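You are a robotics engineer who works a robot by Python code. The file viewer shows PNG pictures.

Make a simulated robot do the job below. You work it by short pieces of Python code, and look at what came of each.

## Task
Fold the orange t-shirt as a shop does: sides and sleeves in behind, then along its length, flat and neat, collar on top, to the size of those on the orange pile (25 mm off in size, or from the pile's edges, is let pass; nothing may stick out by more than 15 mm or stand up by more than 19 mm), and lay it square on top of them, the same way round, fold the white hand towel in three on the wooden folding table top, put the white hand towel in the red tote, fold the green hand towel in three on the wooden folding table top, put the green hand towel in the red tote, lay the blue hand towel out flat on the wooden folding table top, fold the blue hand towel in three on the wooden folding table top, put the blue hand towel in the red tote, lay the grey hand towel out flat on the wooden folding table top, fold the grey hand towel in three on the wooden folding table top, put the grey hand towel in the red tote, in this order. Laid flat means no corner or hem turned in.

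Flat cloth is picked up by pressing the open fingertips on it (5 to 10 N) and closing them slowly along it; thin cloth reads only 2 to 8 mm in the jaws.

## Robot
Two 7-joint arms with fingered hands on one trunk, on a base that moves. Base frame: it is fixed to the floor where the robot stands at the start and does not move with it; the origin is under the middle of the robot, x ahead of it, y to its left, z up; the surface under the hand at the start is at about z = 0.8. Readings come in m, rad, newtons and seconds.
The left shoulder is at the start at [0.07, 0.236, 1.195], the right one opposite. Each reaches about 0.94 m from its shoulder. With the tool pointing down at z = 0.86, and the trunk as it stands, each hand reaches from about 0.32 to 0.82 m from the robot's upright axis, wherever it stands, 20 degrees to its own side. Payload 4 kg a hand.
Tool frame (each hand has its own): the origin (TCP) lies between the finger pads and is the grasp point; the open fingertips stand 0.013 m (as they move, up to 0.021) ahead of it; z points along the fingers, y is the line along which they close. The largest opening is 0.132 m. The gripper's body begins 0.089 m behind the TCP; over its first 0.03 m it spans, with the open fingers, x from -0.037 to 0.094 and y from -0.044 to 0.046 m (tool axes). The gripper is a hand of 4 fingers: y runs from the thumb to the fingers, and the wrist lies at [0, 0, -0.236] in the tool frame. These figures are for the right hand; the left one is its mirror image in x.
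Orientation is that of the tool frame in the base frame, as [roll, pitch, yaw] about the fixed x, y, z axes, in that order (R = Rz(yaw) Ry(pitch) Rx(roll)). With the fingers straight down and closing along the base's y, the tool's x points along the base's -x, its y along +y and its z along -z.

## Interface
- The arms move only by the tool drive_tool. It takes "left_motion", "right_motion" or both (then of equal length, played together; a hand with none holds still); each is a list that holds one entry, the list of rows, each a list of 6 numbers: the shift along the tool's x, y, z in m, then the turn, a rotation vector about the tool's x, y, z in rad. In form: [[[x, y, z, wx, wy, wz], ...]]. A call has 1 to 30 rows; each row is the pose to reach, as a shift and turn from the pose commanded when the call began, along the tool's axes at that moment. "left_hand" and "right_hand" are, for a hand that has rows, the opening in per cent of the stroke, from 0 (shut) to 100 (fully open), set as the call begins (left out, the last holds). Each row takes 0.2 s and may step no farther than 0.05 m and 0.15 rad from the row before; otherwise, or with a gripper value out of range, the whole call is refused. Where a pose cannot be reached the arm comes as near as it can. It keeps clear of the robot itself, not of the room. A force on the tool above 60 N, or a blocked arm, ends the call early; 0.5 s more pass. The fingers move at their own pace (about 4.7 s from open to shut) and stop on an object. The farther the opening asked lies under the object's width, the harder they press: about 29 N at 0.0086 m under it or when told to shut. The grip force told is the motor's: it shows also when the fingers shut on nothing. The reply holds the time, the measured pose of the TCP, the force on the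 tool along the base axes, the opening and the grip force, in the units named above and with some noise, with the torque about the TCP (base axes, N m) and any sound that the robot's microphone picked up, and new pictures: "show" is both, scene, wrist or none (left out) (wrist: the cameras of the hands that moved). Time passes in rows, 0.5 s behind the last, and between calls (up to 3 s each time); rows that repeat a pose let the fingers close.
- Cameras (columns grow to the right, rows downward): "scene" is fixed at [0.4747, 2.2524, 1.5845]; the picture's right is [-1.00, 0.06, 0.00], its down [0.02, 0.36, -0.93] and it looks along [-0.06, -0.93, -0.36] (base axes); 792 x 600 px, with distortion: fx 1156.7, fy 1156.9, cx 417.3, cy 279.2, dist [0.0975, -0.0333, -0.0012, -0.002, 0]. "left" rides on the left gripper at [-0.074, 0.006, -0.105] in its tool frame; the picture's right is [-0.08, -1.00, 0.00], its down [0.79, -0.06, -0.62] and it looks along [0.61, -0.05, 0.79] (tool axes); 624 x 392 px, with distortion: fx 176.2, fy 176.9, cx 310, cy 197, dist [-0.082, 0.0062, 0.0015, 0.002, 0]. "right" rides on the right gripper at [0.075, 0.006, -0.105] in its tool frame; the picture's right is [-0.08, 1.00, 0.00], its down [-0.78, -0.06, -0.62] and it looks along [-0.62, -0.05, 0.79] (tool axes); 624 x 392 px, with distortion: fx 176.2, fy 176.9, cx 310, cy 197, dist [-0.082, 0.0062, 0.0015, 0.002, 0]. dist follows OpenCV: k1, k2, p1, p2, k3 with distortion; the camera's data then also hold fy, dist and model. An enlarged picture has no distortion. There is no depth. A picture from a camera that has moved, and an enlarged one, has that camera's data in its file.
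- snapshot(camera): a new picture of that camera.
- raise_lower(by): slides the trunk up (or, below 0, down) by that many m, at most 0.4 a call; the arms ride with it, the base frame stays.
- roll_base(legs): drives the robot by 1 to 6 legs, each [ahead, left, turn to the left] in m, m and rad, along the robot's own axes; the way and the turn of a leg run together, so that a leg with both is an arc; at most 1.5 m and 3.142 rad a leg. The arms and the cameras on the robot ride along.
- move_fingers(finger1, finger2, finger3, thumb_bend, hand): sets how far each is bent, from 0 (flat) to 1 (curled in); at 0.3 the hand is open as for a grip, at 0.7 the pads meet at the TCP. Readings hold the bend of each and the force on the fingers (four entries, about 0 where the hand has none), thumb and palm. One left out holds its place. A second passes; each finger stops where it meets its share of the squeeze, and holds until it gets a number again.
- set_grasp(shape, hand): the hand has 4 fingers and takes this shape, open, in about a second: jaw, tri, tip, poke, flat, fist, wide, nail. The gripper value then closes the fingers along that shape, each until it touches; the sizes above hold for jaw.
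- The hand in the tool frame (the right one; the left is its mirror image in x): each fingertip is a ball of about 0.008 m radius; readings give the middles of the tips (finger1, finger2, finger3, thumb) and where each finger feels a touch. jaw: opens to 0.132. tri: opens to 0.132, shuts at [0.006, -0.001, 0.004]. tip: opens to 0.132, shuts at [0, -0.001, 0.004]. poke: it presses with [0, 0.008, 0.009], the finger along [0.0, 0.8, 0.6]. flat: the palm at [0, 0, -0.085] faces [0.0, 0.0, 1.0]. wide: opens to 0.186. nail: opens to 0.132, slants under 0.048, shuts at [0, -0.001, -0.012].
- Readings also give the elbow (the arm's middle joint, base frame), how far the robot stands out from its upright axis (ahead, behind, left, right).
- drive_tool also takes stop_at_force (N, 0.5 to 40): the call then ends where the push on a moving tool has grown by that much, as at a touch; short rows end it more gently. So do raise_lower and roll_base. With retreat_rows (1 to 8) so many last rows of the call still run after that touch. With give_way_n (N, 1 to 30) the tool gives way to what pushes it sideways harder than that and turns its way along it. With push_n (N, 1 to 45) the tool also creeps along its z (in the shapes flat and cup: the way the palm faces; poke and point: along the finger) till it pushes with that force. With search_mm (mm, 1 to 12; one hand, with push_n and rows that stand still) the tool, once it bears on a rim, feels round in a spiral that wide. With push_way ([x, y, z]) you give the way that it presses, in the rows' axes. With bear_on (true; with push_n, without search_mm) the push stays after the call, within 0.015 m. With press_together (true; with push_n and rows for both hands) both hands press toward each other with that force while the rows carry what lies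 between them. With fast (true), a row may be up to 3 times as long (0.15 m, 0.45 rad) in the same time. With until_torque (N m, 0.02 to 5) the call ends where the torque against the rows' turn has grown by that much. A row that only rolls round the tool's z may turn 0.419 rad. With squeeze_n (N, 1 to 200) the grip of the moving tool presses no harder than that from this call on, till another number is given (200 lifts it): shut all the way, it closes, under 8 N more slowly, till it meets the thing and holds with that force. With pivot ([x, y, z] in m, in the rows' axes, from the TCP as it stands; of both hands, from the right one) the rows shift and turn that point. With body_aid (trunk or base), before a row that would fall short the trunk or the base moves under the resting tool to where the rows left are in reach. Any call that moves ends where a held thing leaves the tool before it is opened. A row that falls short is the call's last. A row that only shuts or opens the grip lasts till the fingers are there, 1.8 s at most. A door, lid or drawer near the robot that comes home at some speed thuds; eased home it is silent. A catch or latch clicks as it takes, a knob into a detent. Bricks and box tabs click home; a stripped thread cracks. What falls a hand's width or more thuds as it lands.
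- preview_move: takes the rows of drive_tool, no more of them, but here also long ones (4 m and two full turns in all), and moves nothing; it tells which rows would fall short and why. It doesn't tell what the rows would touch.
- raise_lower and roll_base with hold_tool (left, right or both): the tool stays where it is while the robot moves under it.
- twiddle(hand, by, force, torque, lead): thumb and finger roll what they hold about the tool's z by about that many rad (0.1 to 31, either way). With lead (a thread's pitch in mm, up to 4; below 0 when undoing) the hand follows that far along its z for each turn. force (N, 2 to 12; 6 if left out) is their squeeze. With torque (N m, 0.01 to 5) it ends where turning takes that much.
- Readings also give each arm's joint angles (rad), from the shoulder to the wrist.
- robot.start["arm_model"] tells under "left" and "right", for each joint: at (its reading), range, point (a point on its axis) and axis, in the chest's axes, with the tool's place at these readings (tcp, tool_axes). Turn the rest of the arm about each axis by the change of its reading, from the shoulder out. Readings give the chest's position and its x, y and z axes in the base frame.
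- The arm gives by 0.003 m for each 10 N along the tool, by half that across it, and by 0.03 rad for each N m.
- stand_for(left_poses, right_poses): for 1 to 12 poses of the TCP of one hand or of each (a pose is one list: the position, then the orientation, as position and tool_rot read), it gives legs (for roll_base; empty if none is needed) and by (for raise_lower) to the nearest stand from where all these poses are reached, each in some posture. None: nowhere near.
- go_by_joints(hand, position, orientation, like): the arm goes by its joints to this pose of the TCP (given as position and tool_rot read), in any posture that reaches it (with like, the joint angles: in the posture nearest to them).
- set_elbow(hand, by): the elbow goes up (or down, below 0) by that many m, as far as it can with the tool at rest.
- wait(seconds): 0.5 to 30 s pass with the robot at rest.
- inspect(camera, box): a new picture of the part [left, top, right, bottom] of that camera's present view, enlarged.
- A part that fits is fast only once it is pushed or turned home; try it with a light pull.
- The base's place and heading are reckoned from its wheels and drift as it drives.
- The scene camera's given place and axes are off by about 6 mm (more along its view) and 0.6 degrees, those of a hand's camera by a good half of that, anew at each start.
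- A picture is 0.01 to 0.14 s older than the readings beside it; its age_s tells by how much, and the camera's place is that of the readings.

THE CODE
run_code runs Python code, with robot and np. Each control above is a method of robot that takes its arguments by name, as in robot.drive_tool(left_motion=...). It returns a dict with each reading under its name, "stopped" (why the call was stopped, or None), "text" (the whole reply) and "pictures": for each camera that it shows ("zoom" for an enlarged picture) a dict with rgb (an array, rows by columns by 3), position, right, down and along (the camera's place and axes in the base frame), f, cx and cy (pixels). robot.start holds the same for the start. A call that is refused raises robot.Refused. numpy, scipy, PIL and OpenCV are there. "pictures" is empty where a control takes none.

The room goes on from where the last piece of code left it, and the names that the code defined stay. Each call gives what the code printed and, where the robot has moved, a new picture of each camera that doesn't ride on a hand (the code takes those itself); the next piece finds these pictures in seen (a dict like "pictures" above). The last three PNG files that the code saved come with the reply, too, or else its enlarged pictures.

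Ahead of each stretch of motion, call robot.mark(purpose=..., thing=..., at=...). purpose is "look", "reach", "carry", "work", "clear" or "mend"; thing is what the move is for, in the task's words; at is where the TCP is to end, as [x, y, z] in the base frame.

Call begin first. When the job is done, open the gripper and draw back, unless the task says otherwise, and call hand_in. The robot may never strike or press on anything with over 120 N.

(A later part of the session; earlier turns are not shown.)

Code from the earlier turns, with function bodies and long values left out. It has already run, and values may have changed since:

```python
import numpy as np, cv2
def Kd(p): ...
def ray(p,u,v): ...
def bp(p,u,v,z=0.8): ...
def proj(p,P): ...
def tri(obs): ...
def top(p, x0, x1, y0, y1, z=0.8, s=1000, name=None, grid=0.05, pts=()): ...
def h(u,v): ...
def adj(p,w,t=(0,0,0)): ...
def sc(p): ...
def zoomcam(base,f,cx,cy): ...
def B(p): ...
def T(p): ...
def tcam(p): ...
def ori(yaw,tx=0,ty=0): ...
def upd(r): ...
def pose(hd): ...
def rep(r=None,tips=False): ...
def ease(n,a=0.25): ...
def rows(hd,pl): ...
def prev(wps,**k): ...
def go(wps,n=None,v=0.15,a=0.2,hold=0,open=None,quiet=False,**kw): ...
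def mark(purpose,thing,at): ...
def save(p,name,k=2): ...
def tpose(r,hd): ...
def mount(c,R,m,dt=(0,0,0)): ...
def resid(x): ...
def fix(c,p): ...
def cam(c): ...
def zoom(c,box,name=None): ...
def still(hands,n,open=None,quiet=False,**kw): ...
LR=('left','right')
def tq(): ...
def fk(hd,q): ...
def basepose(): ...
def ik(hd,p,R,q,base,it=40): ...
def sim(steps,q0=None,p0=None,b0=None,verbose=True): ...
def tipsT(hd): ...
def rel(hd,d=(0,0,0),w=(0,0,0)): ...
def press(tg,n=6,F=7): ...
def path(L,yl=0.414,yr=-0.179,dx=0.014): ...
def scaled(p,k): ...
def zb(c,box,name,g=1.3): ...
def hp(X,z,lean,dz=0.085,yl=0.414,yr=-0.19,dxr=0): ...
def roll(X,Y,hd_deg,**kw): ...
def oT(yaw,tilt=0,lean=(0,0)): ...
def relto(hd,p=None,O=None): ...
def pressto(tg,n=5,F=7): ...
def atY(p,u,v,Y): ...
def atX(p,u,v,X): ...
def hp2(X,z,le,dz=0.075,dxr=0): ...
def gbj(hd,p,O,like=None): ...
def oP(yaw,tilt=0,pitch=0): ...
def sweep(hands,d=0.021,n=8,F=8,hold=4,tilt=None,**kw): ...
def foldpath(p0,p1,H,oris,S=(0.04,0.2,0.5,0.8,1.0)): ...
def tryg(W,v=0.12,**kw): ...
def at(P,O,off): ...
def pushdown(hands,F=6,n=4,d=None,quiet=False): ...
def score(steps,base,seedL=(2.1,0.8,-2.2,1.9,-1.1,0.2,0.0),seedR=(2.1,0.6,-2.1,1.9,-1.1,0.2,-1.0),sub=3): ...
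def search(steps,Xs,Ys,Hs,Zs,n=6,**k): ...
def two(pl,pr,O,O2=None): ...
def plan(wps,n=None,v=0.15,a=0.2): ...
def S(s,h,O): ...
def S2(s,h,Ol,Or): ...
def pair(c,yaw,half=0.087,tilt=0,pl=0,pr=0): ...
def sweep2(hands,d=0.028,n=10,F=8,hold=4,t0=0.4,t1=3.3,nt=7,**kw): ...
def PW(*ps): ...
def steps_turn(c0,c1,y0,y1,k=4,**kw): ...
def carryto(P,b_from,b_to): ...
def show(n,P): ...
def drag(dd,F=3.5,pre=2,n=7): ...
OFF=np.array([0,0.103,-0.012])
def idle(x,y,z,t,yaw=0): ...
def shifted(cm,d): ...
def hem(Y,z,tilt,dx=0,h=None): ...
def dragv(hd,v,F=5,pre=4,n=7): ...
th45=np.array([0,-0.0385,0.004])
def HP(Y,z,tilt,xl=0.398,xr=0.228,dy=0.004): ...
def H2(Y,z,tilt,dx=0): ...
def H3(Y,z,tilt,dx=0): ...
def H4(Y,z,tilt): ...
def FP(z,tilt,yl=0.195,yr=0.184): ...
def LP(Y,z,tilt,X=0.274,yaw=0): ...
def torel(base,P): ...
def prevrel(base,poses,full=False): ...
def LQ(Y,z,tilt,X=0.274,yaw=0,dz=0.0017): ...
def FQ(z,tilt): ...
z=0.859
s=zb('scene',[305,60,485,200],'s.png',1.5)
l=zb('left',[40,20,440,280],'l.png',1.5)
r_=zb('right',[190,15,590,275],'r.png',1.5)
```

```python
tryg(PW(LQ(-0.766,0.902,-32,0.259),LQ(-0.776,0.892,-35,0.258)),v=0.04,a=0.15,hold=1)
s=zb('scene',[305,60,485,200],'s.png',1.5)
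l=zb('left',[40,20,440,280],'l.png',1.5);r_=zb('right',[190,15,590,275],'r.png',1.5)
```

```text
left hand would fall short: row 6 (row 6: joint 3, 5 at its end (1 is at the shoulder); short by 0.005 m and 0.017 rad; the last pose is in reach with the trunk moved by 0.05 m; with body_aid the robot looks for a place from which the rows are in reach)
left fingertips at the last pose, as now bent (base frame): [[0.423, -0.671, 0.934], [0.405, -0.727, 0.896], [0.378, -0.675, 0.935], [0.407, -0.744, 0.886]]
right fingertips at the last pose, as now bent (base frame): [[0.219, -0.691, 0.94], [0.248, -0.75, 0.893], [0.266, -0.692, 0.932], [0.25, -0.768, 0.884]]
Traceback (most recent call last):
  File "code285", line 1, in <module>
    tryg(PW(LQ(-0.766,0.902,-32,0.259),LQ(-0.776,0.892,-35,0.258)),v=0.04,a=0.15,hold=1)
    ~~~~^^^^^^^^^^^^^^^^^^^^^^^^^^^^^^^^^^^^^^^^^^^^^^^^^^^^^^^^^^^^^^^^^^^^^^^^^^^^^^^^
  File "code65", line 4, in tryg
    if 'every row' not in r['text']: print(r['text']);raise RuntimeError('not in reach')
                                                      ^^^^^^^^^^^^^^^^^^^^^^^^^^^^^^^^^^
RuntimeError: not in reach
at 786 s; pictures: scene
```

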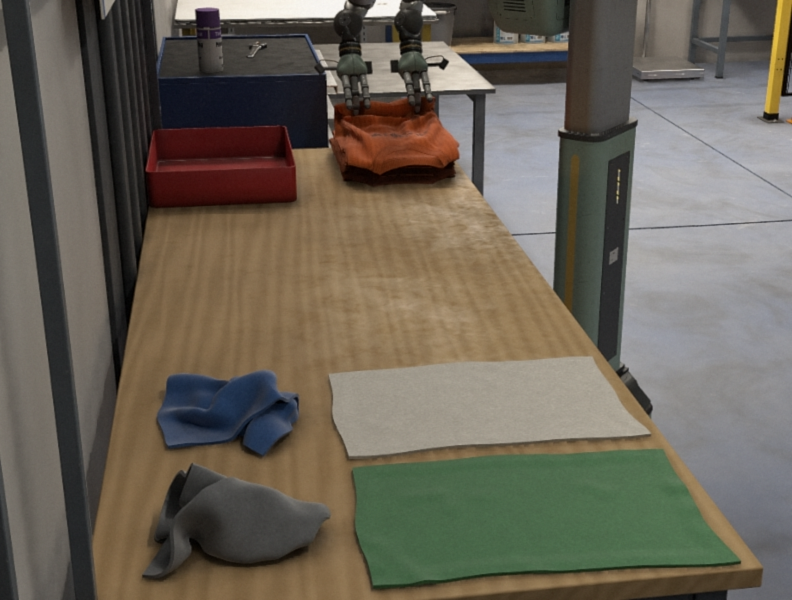

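```python
tryg(PW(LQ(-0.766,0.902,-28,0.259),LQ(-0.775,0.892,-28,0.258)),v=0.04,a=0.15,hold=1)
s=zb('scene',[305,60,485,200],'s.png',1.5)
l=zb('left',[40,20,440,280],'l.png',1.5);r_=zb('right',[190,15,590,275],'r.png',1.5)
```

```text
t 787.1 stopped None base [-0.0836, -0.5204, -0.686] chest z 1.3319
  left [ 0.3369 -0.7722  0.8931] z [ 0.    0.47 -0.88] y [-0.    0.88  0.47] F [0.  1.4 1.6] w 0.0088 g 28.9 ff [0.1, 0.0, 0.0, 0.0, 0.1, 0.0] q [ 1.65 -0.1  -2.44  1.09 -1.3   0.63 -1.3 ] elb [ 0.29 -0.67  1.33]
  right [ 0.1777 -0.7786  0.8904] z [-0.    0.47 -0.88] y [0.   0.88 0.47] F [0.  2.2 1.3] w 0.0101 g 29.1 ff [0.0, 0.0, 0.0, 0.1, 0.1, 0.0] q [ 1.58  0.3  -2.11  1.7  -0.75  0.34  0.65] elb [-0.05 -1.02  1.32]
at 789 s; pictures: scene, s.png, l.png, r.png
```

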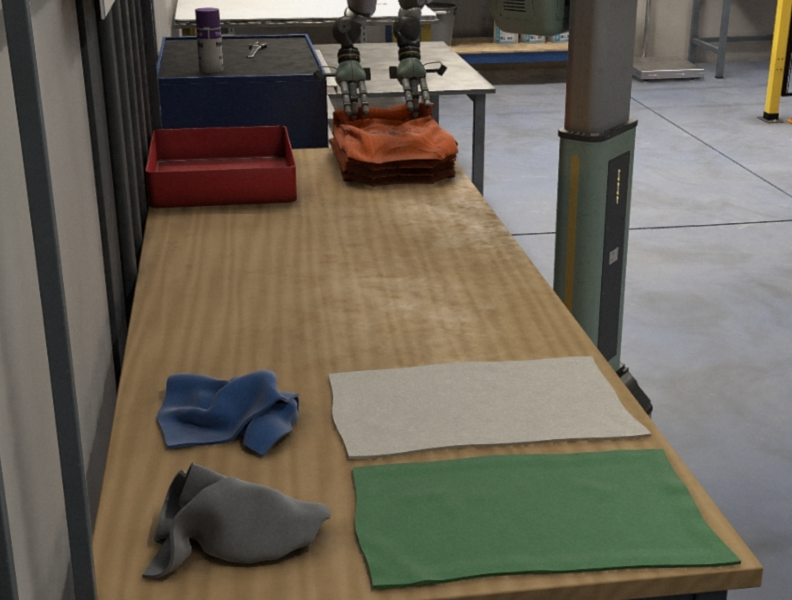

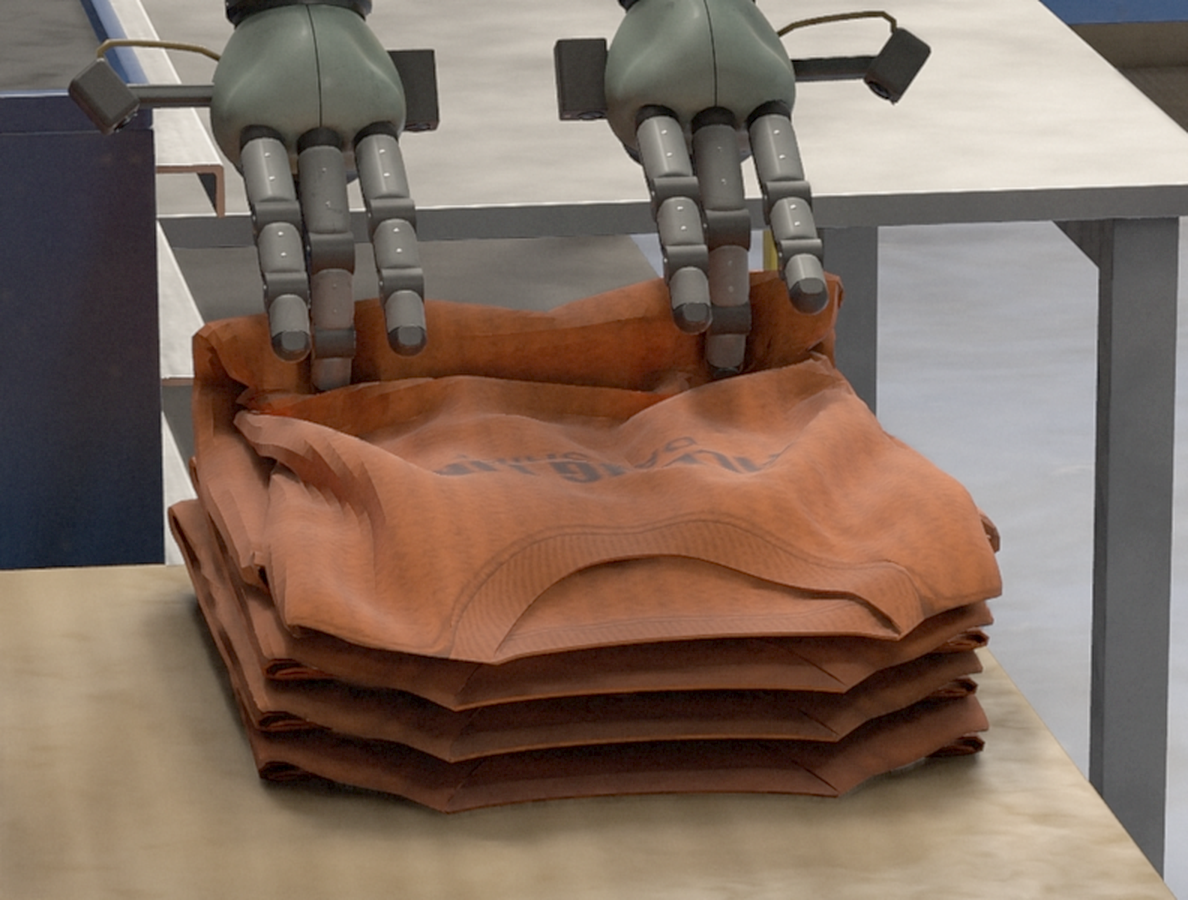

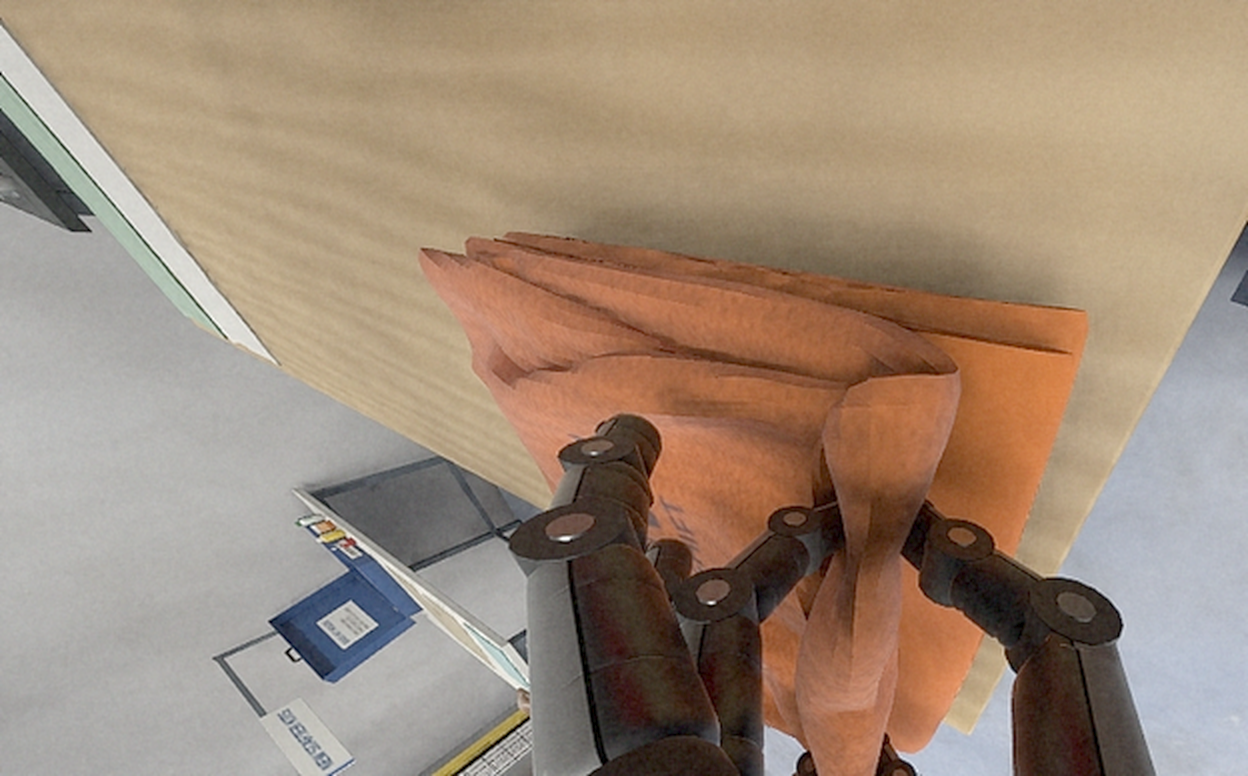

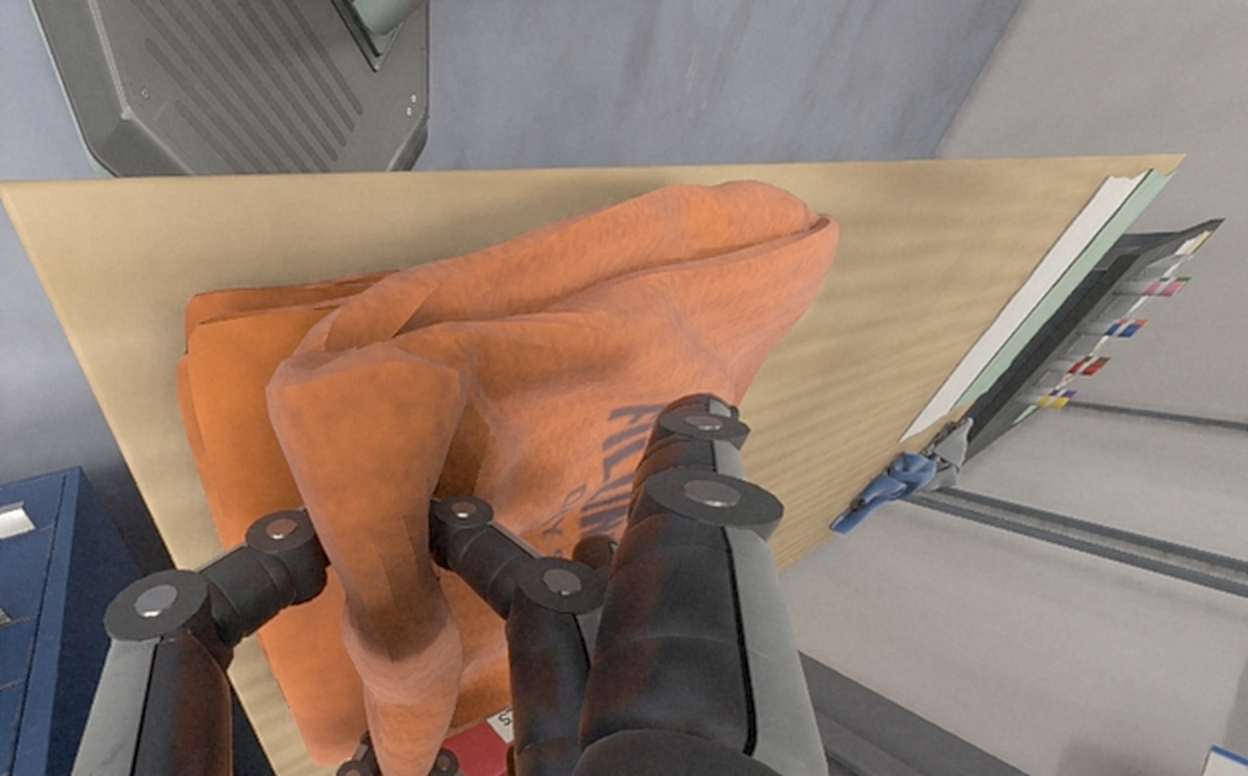

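```python
mark('clear','orange t-shirt',(0.258,-0.64,1.07))
seq=[(-0.775,0.892,-27),(-0.775,0.893,-25),(-0.775,0.894,-23),(-0.777,0.896,-20),(-0.783,0.897,-17),(-0.793,0.898,-14),(-0.805,0.898,-11),(-0.818,0.898,-8),(-0.831,0.898,-6),(-0.843,0.898,-5),(-0.853,0.899,-5),(-0.859,0.906,-5)]
A={h+'_motion':[[relto(h,*LQ(Y,z,t,0.258)[h]) for Y,z,t in seq]] for h in LR}
t=robot.preview_move(**A)['text'];print(t[:250]);assert 'every row' in t
upd(robot.drive_tool(**A,left_hand=36,right_hand=36))
tryg(PW(LQ(-0.858,0.955,-4,0.258),LQ(-0.78,1.03,-2,0.258),LQ(-0.66,1.07,0,0.258)),v=0.16,open=60)
s=zb('scene',[315,85,475,198],'s.png',1.5)
l=zb('left',[170,50,470,250],'l.png',1.5);r_=zb('right',[160,45,460,245],'r.png',1.5)
```

```text
every row is in reach
left fingertips at the last pose, as now bent (base frame): [[0.431, -0.741, 0.91], [0.414, -0.808, 0.904], [0.385, -0.744, 0.911], [0.416, -0.828, 0.904]]
right fingertips at the last pose, as now bent (base frame): [[0.226, -0
t 794.0 stopped None base [-0.0836, -0.5204, -0.688] chest z 1.3322
  left [ 0.3382 -0.6554  1.071 ] z [ 0.  0. -1.] y [0. 1. 0.] F [-0.1  0.4  0.7] w 0.0781 g 0.0 ff [0.0, 0.0, 0.0, 0.1, 0.0, 0.1] q [ 2.13  0.8  -2.09  2.2  -1.27  0.25 -1.03] elb [ 0.41 -0.39  1.46]
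  right [ 0.179  -0.6634  1.0671] z [-0. -0. -1.] y [ 0.  1. -0.] F [ 0.3  0.6 -0.3] w 0.0785 g 0.1 ff [0.0, 0.0, 0.0, 0.0, 0.0, 0.0] q [ 2.03 -0.13 -1.77  1.96 -1.16  0.32  1.34] elb [ 0.03 -0.89  1.48]
at 794 s; pictures: scene, s.png, l.png, r.png
```

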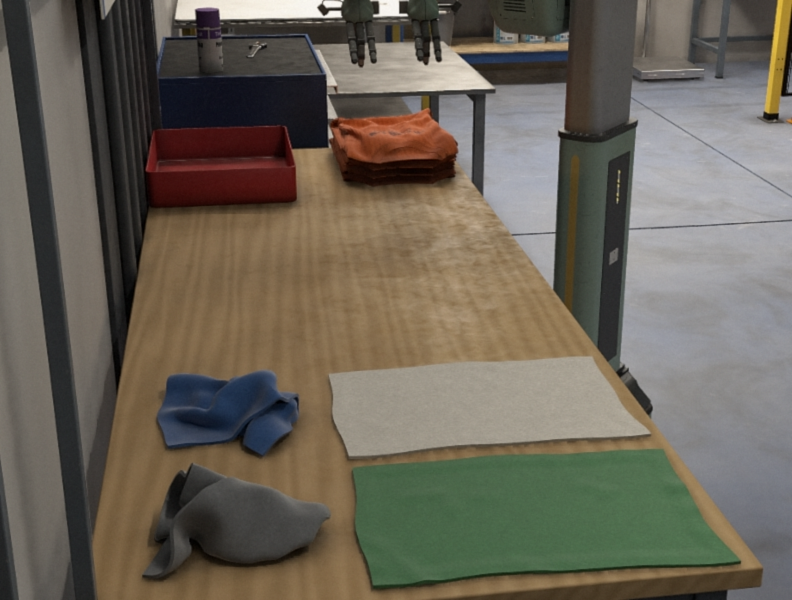

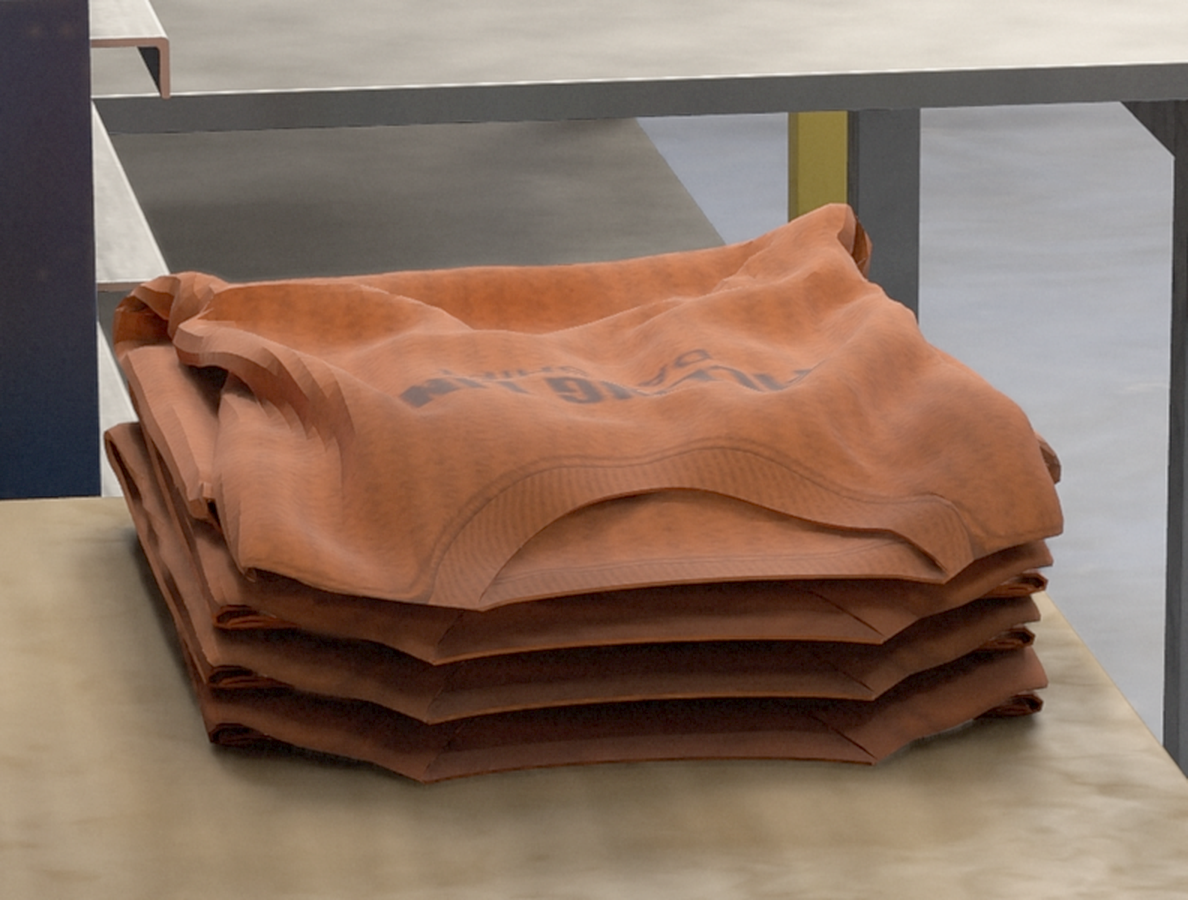

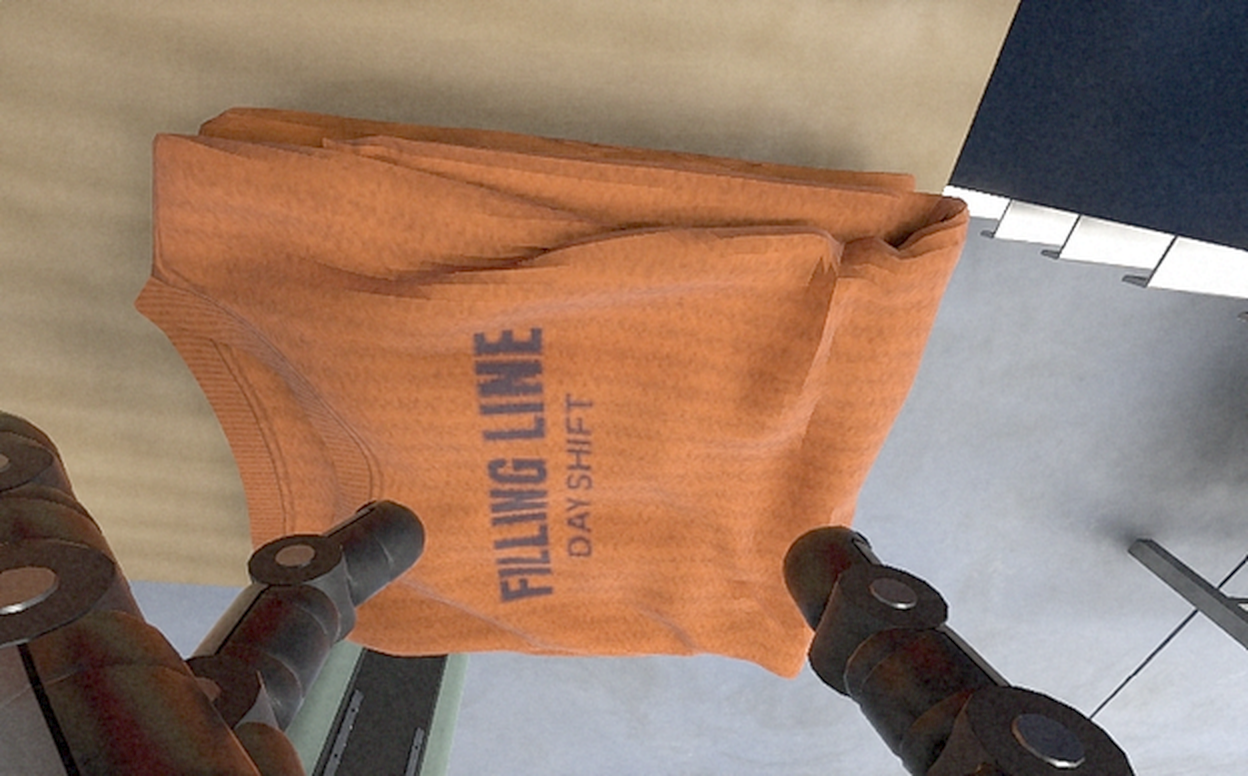

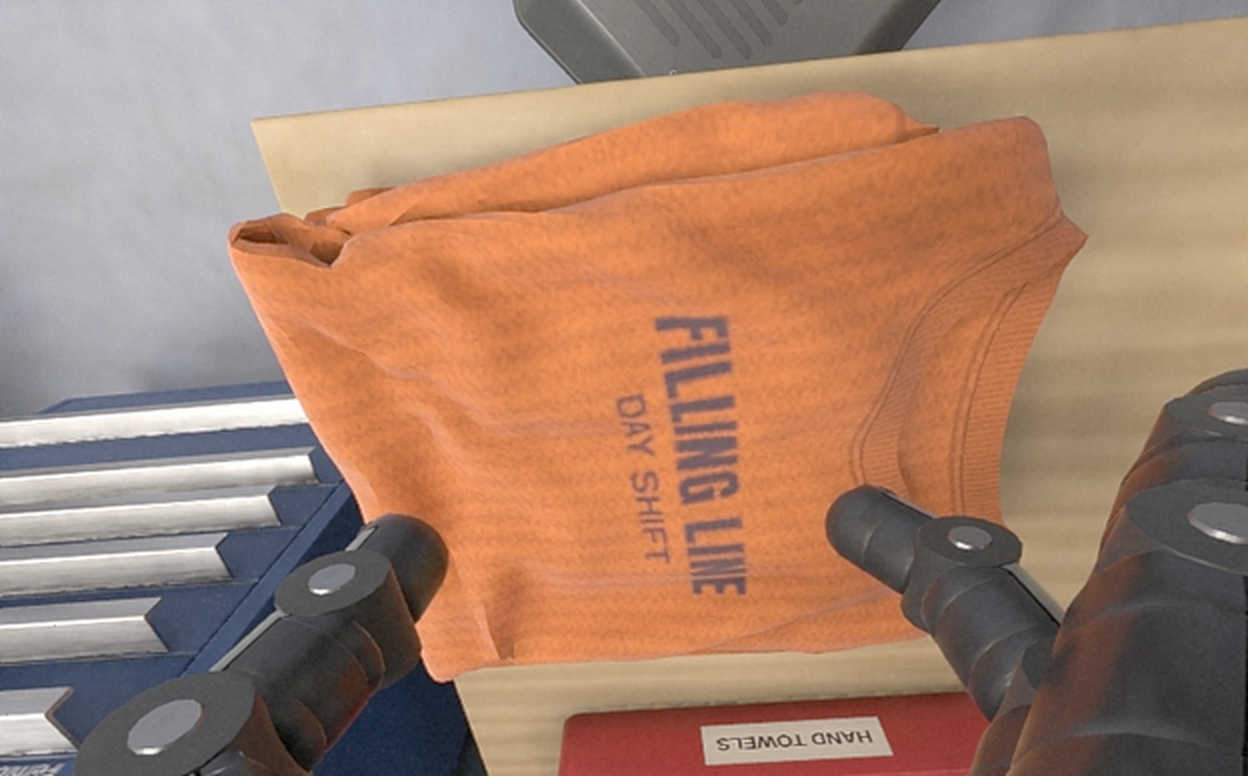

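```python
top(l,0.06,0.46,-0.88,-0.40,0.88,2200,'a.png');top(r_,0.06,0.46,-0.88,-0.40,0.88,2200,'b.png')
def tt(nm,*o):
    X,res=tri(o);print(nm,X.round(3),np.round(res,3))
tt('near fold top',(l,793,675),(r_,232,232));tt('near fold top s',(r_,236,228),(s,838,205))
tt('far fold top',(l,964,205),(r_,440,680));tt('far fold s',(l,955,198),(s,150,280))
tt('far ridge knob',(l,835,243),(r_,505,660));tt('knob s',(l,835,243),(s,185,325))
tt('F top',(l,503,597),(r_,725,318));tt('E',(l,476,333),(r_,745,592));tt('D',(l,590,553),(r_,620,397));tt('T',(l,568,397),(r_,668,560))
tt('collar mid',(l,380,490),(r_,855,470))
tt('far tip',(l,135,303),(s,482,610));tt('near tip',(r_,1087,236),(s,945,582))
```

```text
near fold top [ 0.129 -0.813  0.9  ] [0.004 0.004]
near fold top s [ 0.14  -0.819  0.901] [0.013 0.013]
far fold top [ 0.396 -0.812  0.879] [0.004 0.004]
far fold s [ 0.401 -0.798  0.888] [0.003 0.003]
far ridge knob [ 0.378 -0.761  0.883] [0.004 0.004]
knob s [ 0.387 -0.757  0.882] [0.009 0.009]
F top [ 0.177 -0.619  0.892] [0.004 0.004]
E [ 0.33  -0.606  0.889] [0.003 0.003]
D [ 0.21  -0.669  0.886] [0.003 0.003]
T [ 0.304 -0.65   0.889] [0.004 0.004]
collar mid [ 0.251 -0.556  0.899] [0.003 0.003]
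far tip [ 0.328 -0.437  0.863] [0.005 0.005]
near tip [ 0.171 -0.459  0.858] [0.007 0.007]
at 794 s; pictures: a.png, b.png
```

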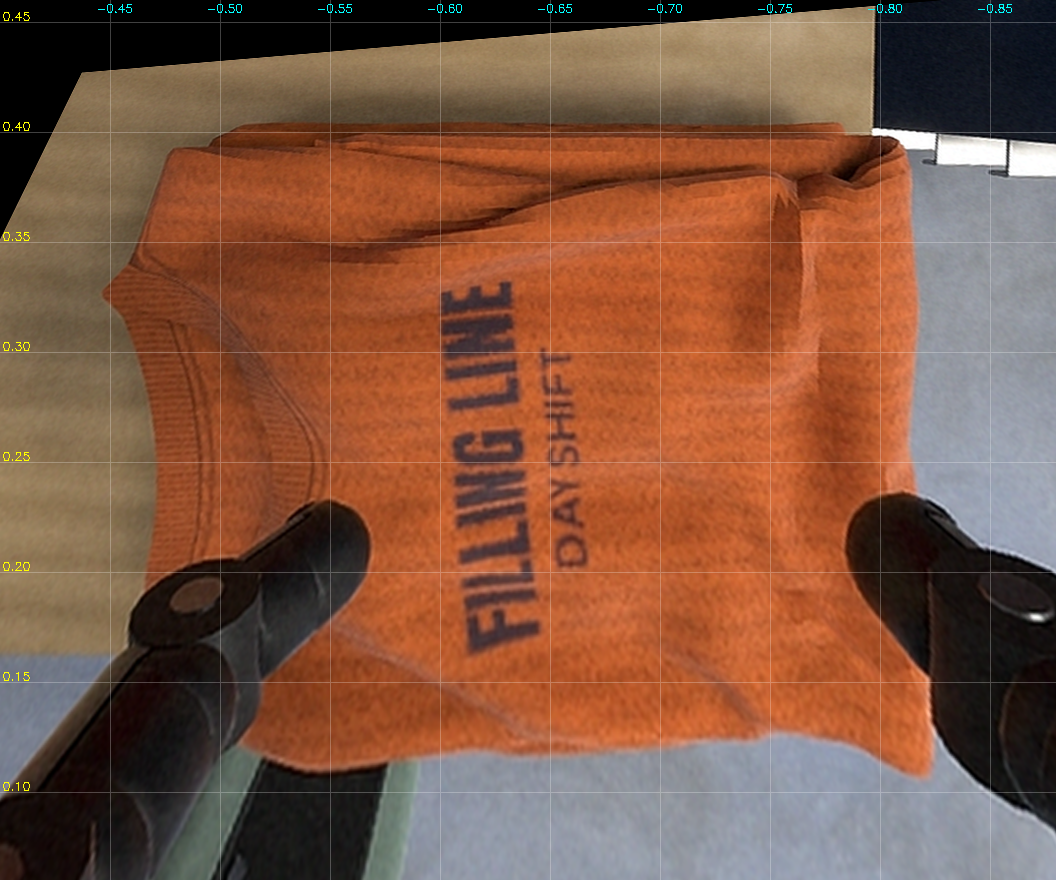

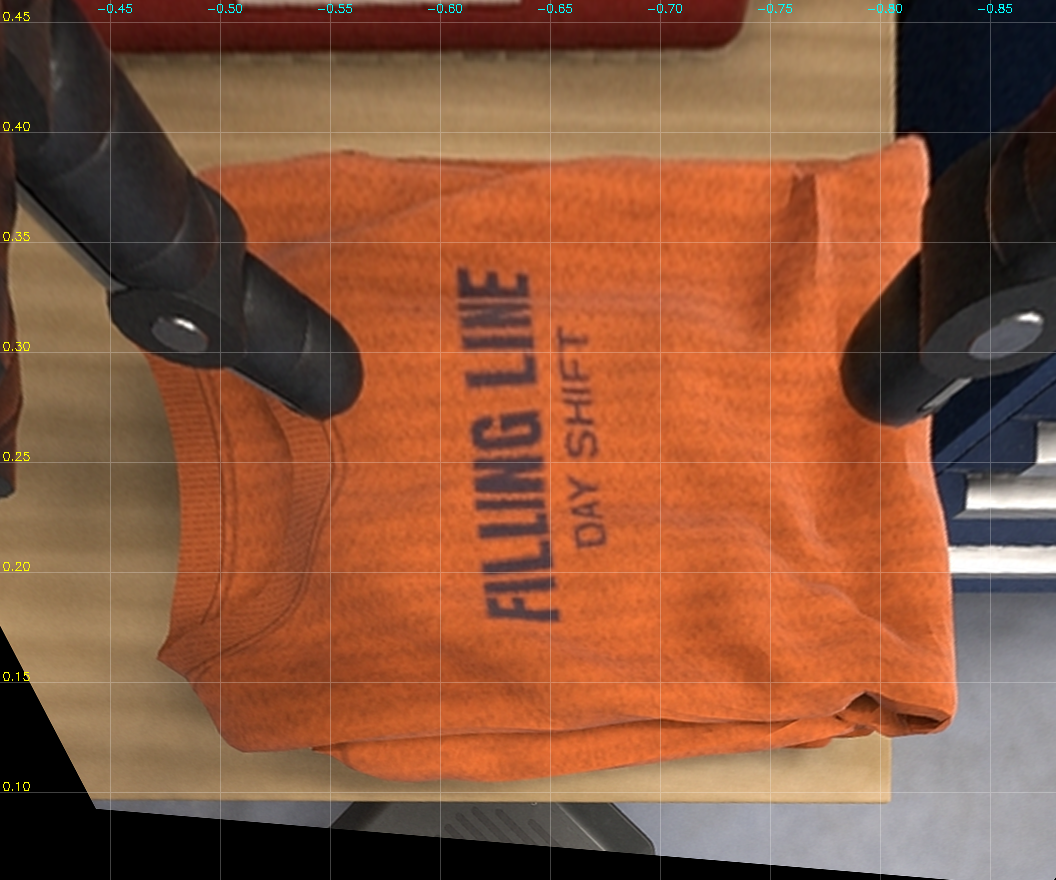

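```python
for nm,Y,(a,b_) in [('near corner',-0.795,(838,205)),('fold mid',-0.795,(560,265)),('fold 0.2',-0.795,(700,250)),('far corner',-0.785,(180,273)),('knob',-0.74,(230,285)),('collar',-0.525,(720,447)),('collar2',-0.53,(560,452)),('near sh ridge',-0.60,(880,305)),('near bulge',-0.56,(1058,465)),('pile far fold 2nd',-0.78,(108,432))]:
    print(nm,atY(s,a,b_,Y).round(3))
r1=zb('right',[195,55,335,150],'r.png',1.4);r2=zb('right',[290,45,440,140],'r2.png',1.4);l1=zb('left',[250,70,420,170],'l.png',1.4)
```

```text
near corner [ 0.157 -0.795  0.909]
fold mid [ 0.258 -0.795  0.89 ]
fold 0.2 [ 0.207 -0.795  0.894]
far corner [ 0.395 -0.785  0.894]
knob [ 0.382 -0.74   0.899]
collar [ 0.242 -0.525  0.89 ]
collar2 [ 0.295 -0.53   0.889]
near sh ridge [ 0.176 -0.6    0.918]
near bulge [ 0.122 -0.56   0.871]
pile far fold 2nd [ 0.422 -0.78   0.838]
at 794 s; pictures: r.png, r2.png, l.png
```

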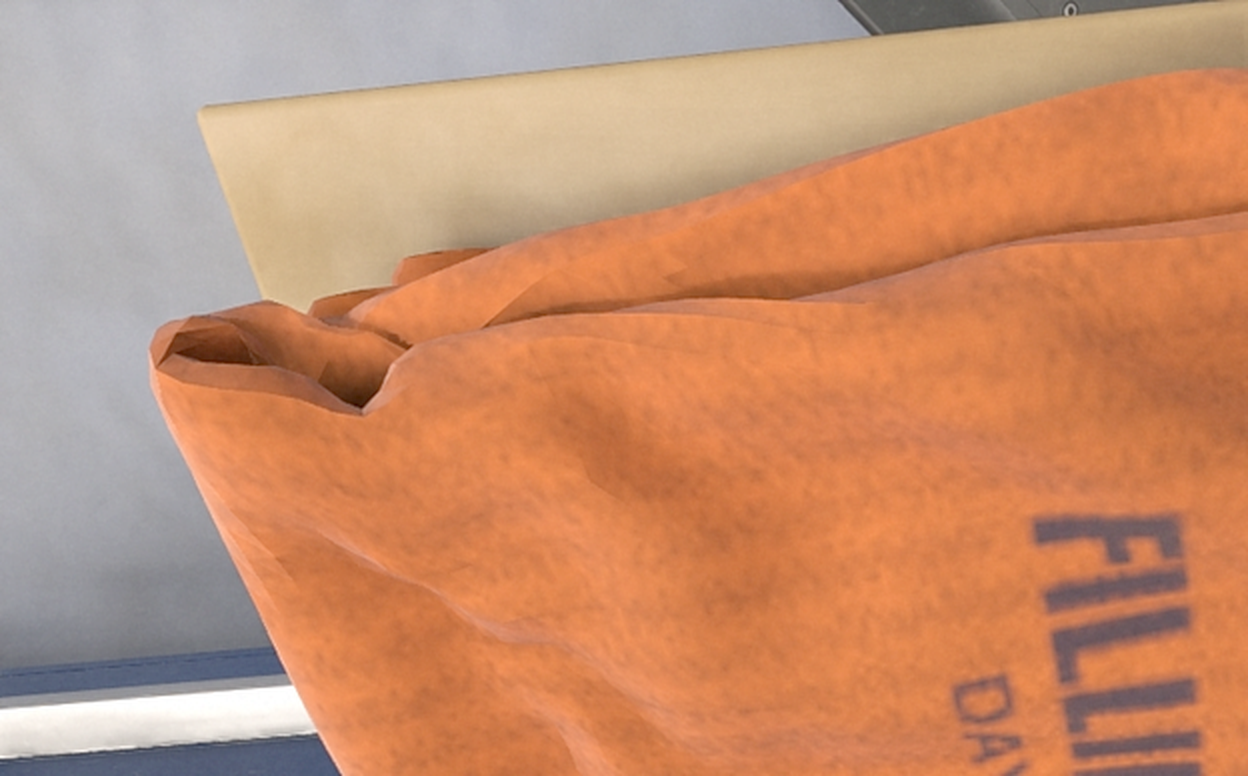

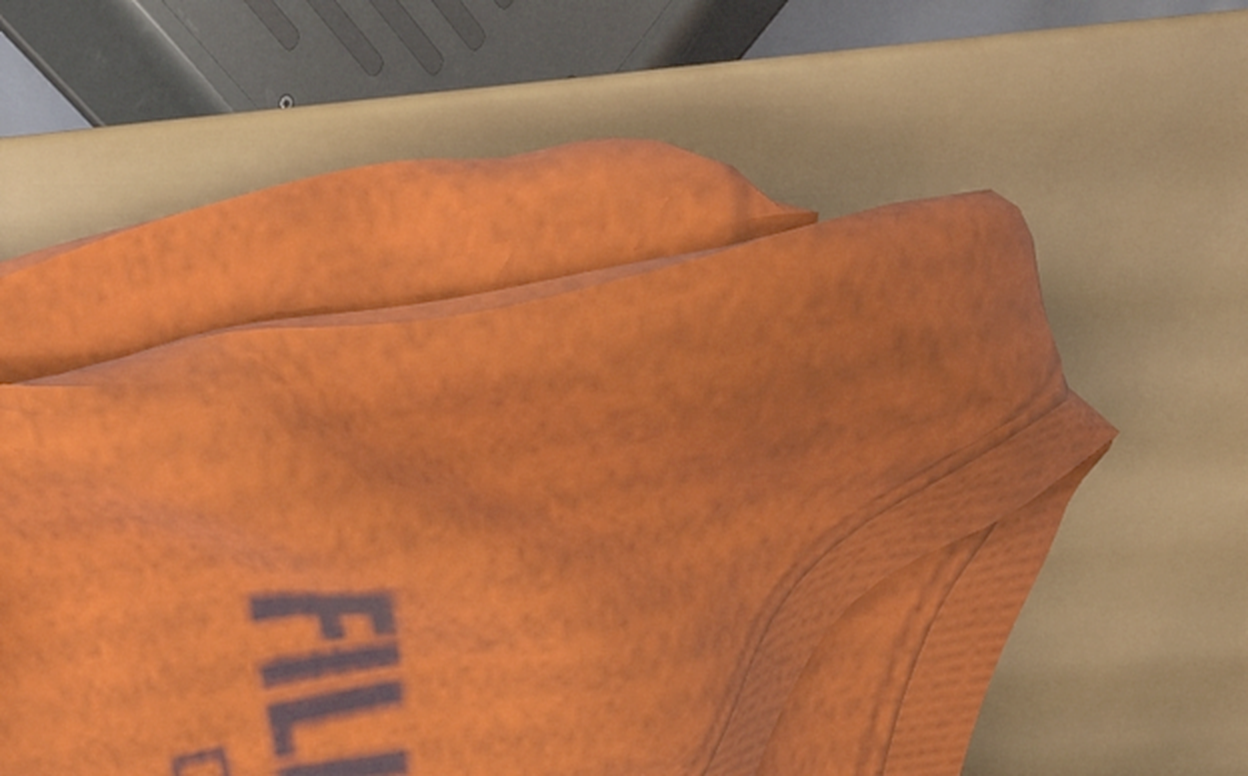

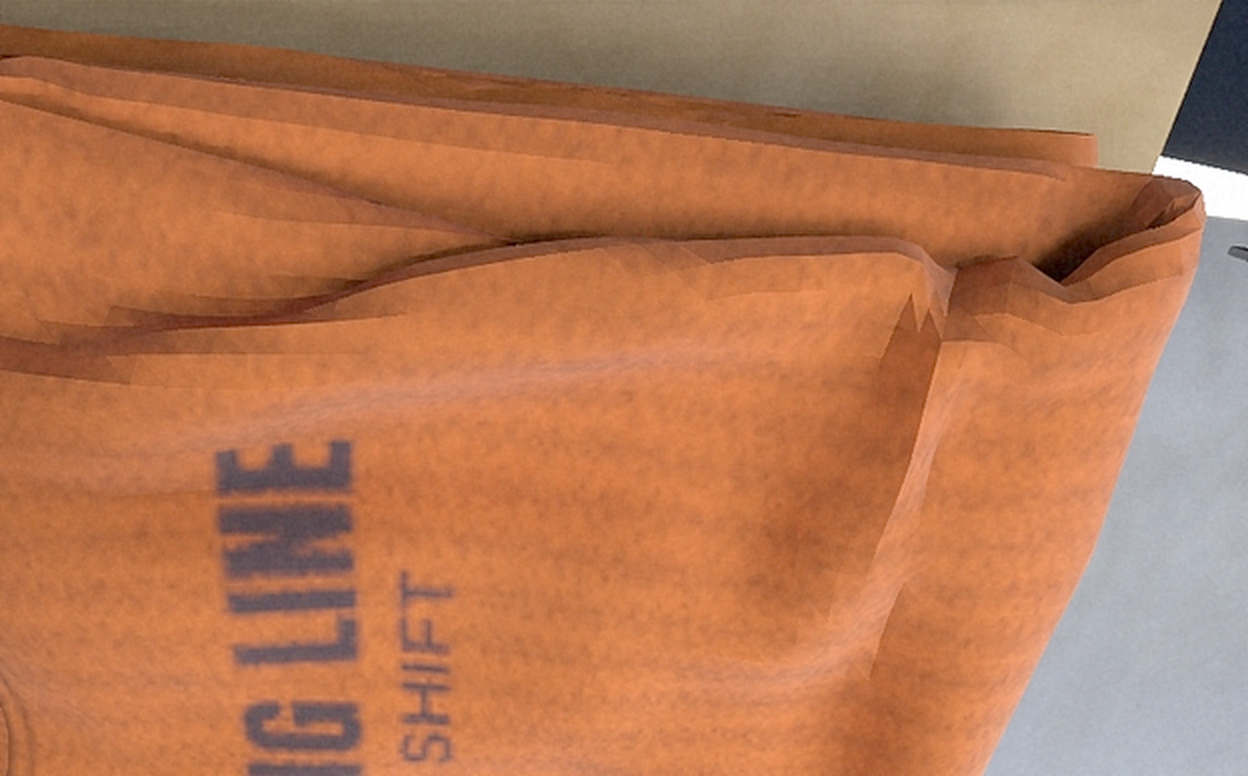

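```python
zs=zb('scene',[315,85,475,198],'s.png',1.0)
zl=zb('left',[170,50,470,250],'l.png',1.0)
zr=zb('right',[160,45,460,245],'r.png',1.0)
```

```text
at 794 s; pictures: s.png, l.png, r.png
```

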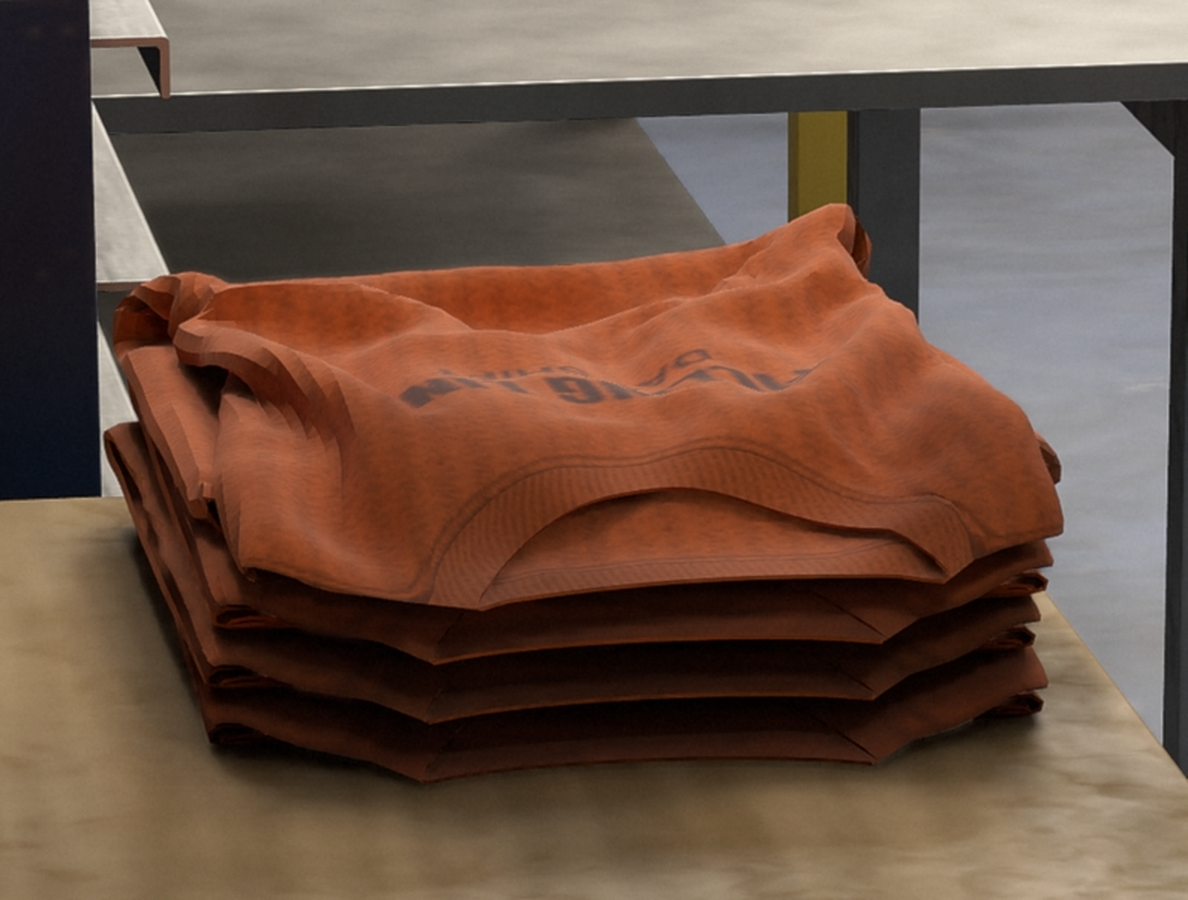

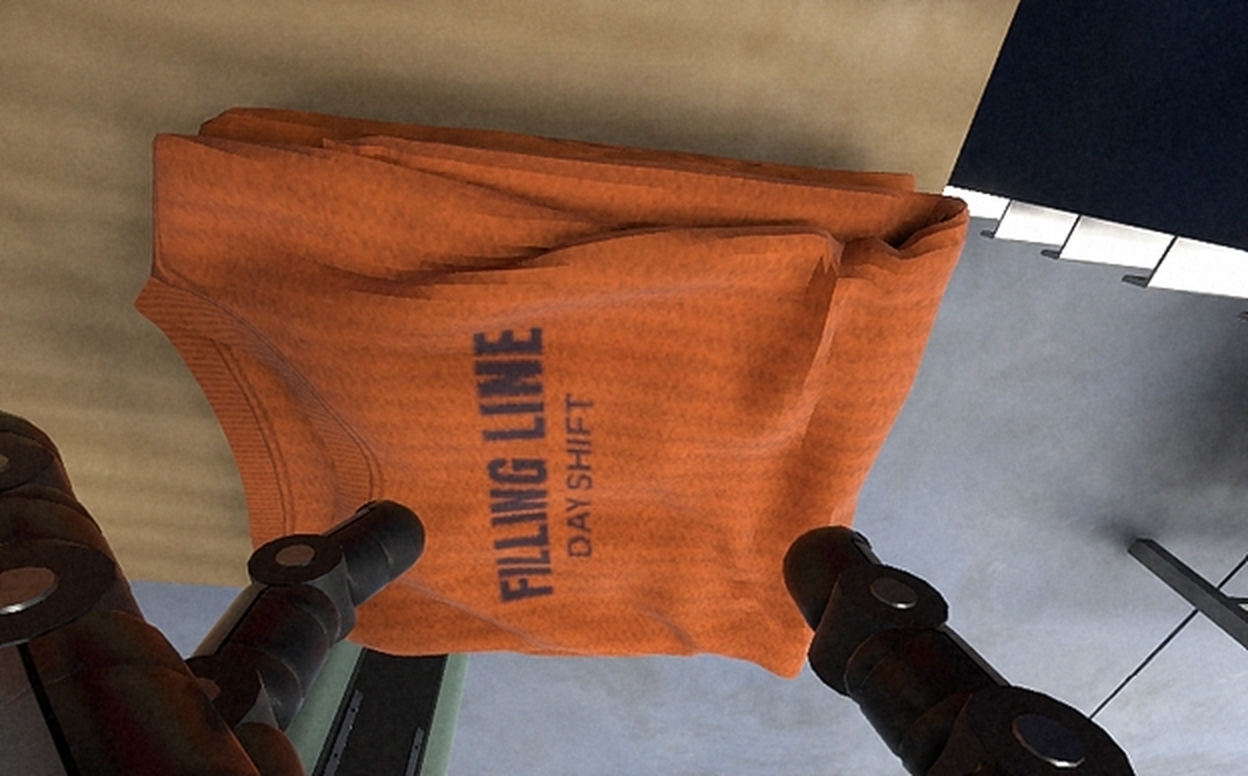

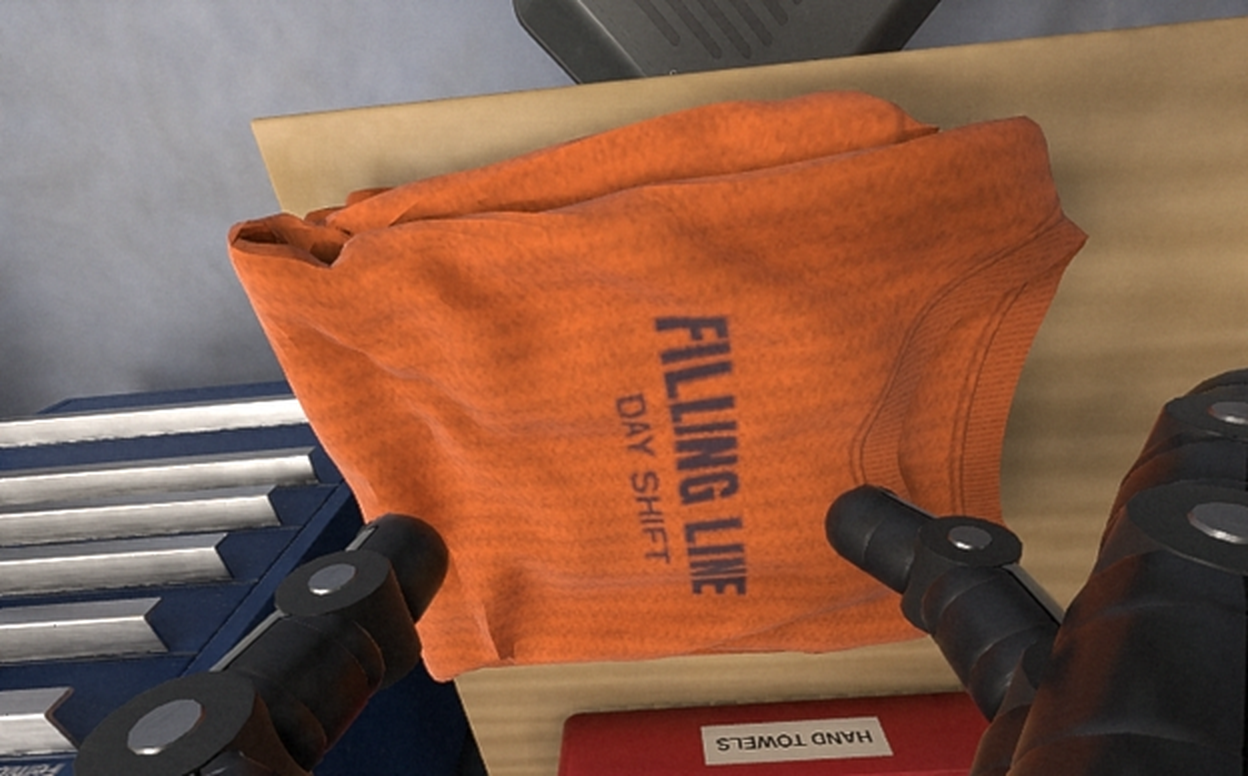

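```python
tt('corner top',(zs,838,207),(zr,240,235),(zl,795,675))
tt('corner top2',(zs,838,207),(zr,262,245))
tt('corner top3',(zs,838,207),(zl,790,677))
for Y in(-0.79,-0.80,-0.81,-0.82): print(Y,atY(zs,838,205,Y).round(3),atY(zs,870,245,Y).round(3),atY(zs,760,238,Y).round(3),atY(zs,600,258,Y).round(3))
for z in (0.88,0.89,0.90,0.91): print(z,bp(zr,232,235,z).round(3),bp(zr,330,265,z).round(3),bp(zr,290,215,z).round(3))
rep(tips=True);print(th45,OFF)
```

```text
corner top [ 0.14  -0.81   0.905] [0.014 0.011 0.005]
corner top2 [ 0.144 -0.81   0.902] [0.011 0.011]
corner top3 [ 0.152 -0.796  0.913] [0.007 0.007]
-0.79 [ 0.158 -0.79   0.91 ] [ 0.146 -0.79   0.895] [ 0.186 -0.79   0.899] [ 0.244 -0.79   0.893]
-0.8 [ 0.156 -0.8    0.908] [ 0.145 -0.8    0.893] [ 0.185 -0.8    0.896] [ 0.243 -0.8    0.891]
-0.81 [ 0.155 -0.81   0.905] [ 0.143 -0.81   0.89 ] [ 0.183 -0.81   0.894] [ 0.241 -0.81   0.889]
-0.82 [ 0.153 -0.82   0.903] [ 0.141 -0.82   0.888] [ 0.181 -0.82   0.892] [ 0.24  -0.82   0.886]
0.88 [ 0.131 -0.83   0.88 ] [ 0.145 -0.793  0.88 ] [ 0.126 -0.802  0.88 ]
0.89 [ 0.13  -0.824  0.89 ] [ 0.144 -0.788  0.89 ] [ 0.126 -0.797  0.89 ]
0.9 [ 0.13  -0.818  0.9  ] [ 0.143 -0.783  0.9  ] [ 0.125 -0.792  0.9  ]
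0.91 [ 0.129 -0.812  0.91 ] [ 0.142 -0.779  0.91 ] [ 0.125 -0.787  0.91 ]
t 794.0 stopped None base [-0.0836, -0.5204, -0.688] chest z 1.3322
  left [ 0.3382 -0.6554  1.071 ] z [ 0.  0. -1.] y [0. 1. 0.] F [-0.1  0.4  0.7] w 0.0781 g 0.0 ff [0.0, 0.0, 0.0, 0.1, 0.0, 0.1] q [ 2.13  0.8  -2.09  2.2  -1.27  0.25 -1.03] elb [ 0.41 -0.39  1.46]
    tips [[-0.0225, 0.104, -0.0129], [0.0002, 0.0471, 0.0047], [0.0227, 0.1021, -0.0121], [0.0001, -0.049, 0.0037]] [0.0, 0.46, 0.01, 0.47]
  right [ 0.179  -0.6634  1.0671] z [-0. -0. -1.] y [ 0.  1. -0.] F [ 0.3  0.6 -0.3] w 0.0785 g 0.1 ff [0.0, 0.0, 0.0, 0.0, 0.0, 0.0] q [ 2.03 -0.13 -1.77  1.96 -1.16  0.32  1.34] elb [ 0.03 -0.89  1.48]
    tips [[0.0227, 0.0986, -0.008], [-0.0002, 0.0466, 0.0054], [-0.0229, 0.1028, -0.0118], [0.0007, -0.0492, 0.0042]] [0.05, 0.46, 0.01, 0.46]
[ 0.     -0.0385  0.004 ] [ 0.     0.103 -0.012]
at 794 s; pictures: none, as the robot has not moved
```

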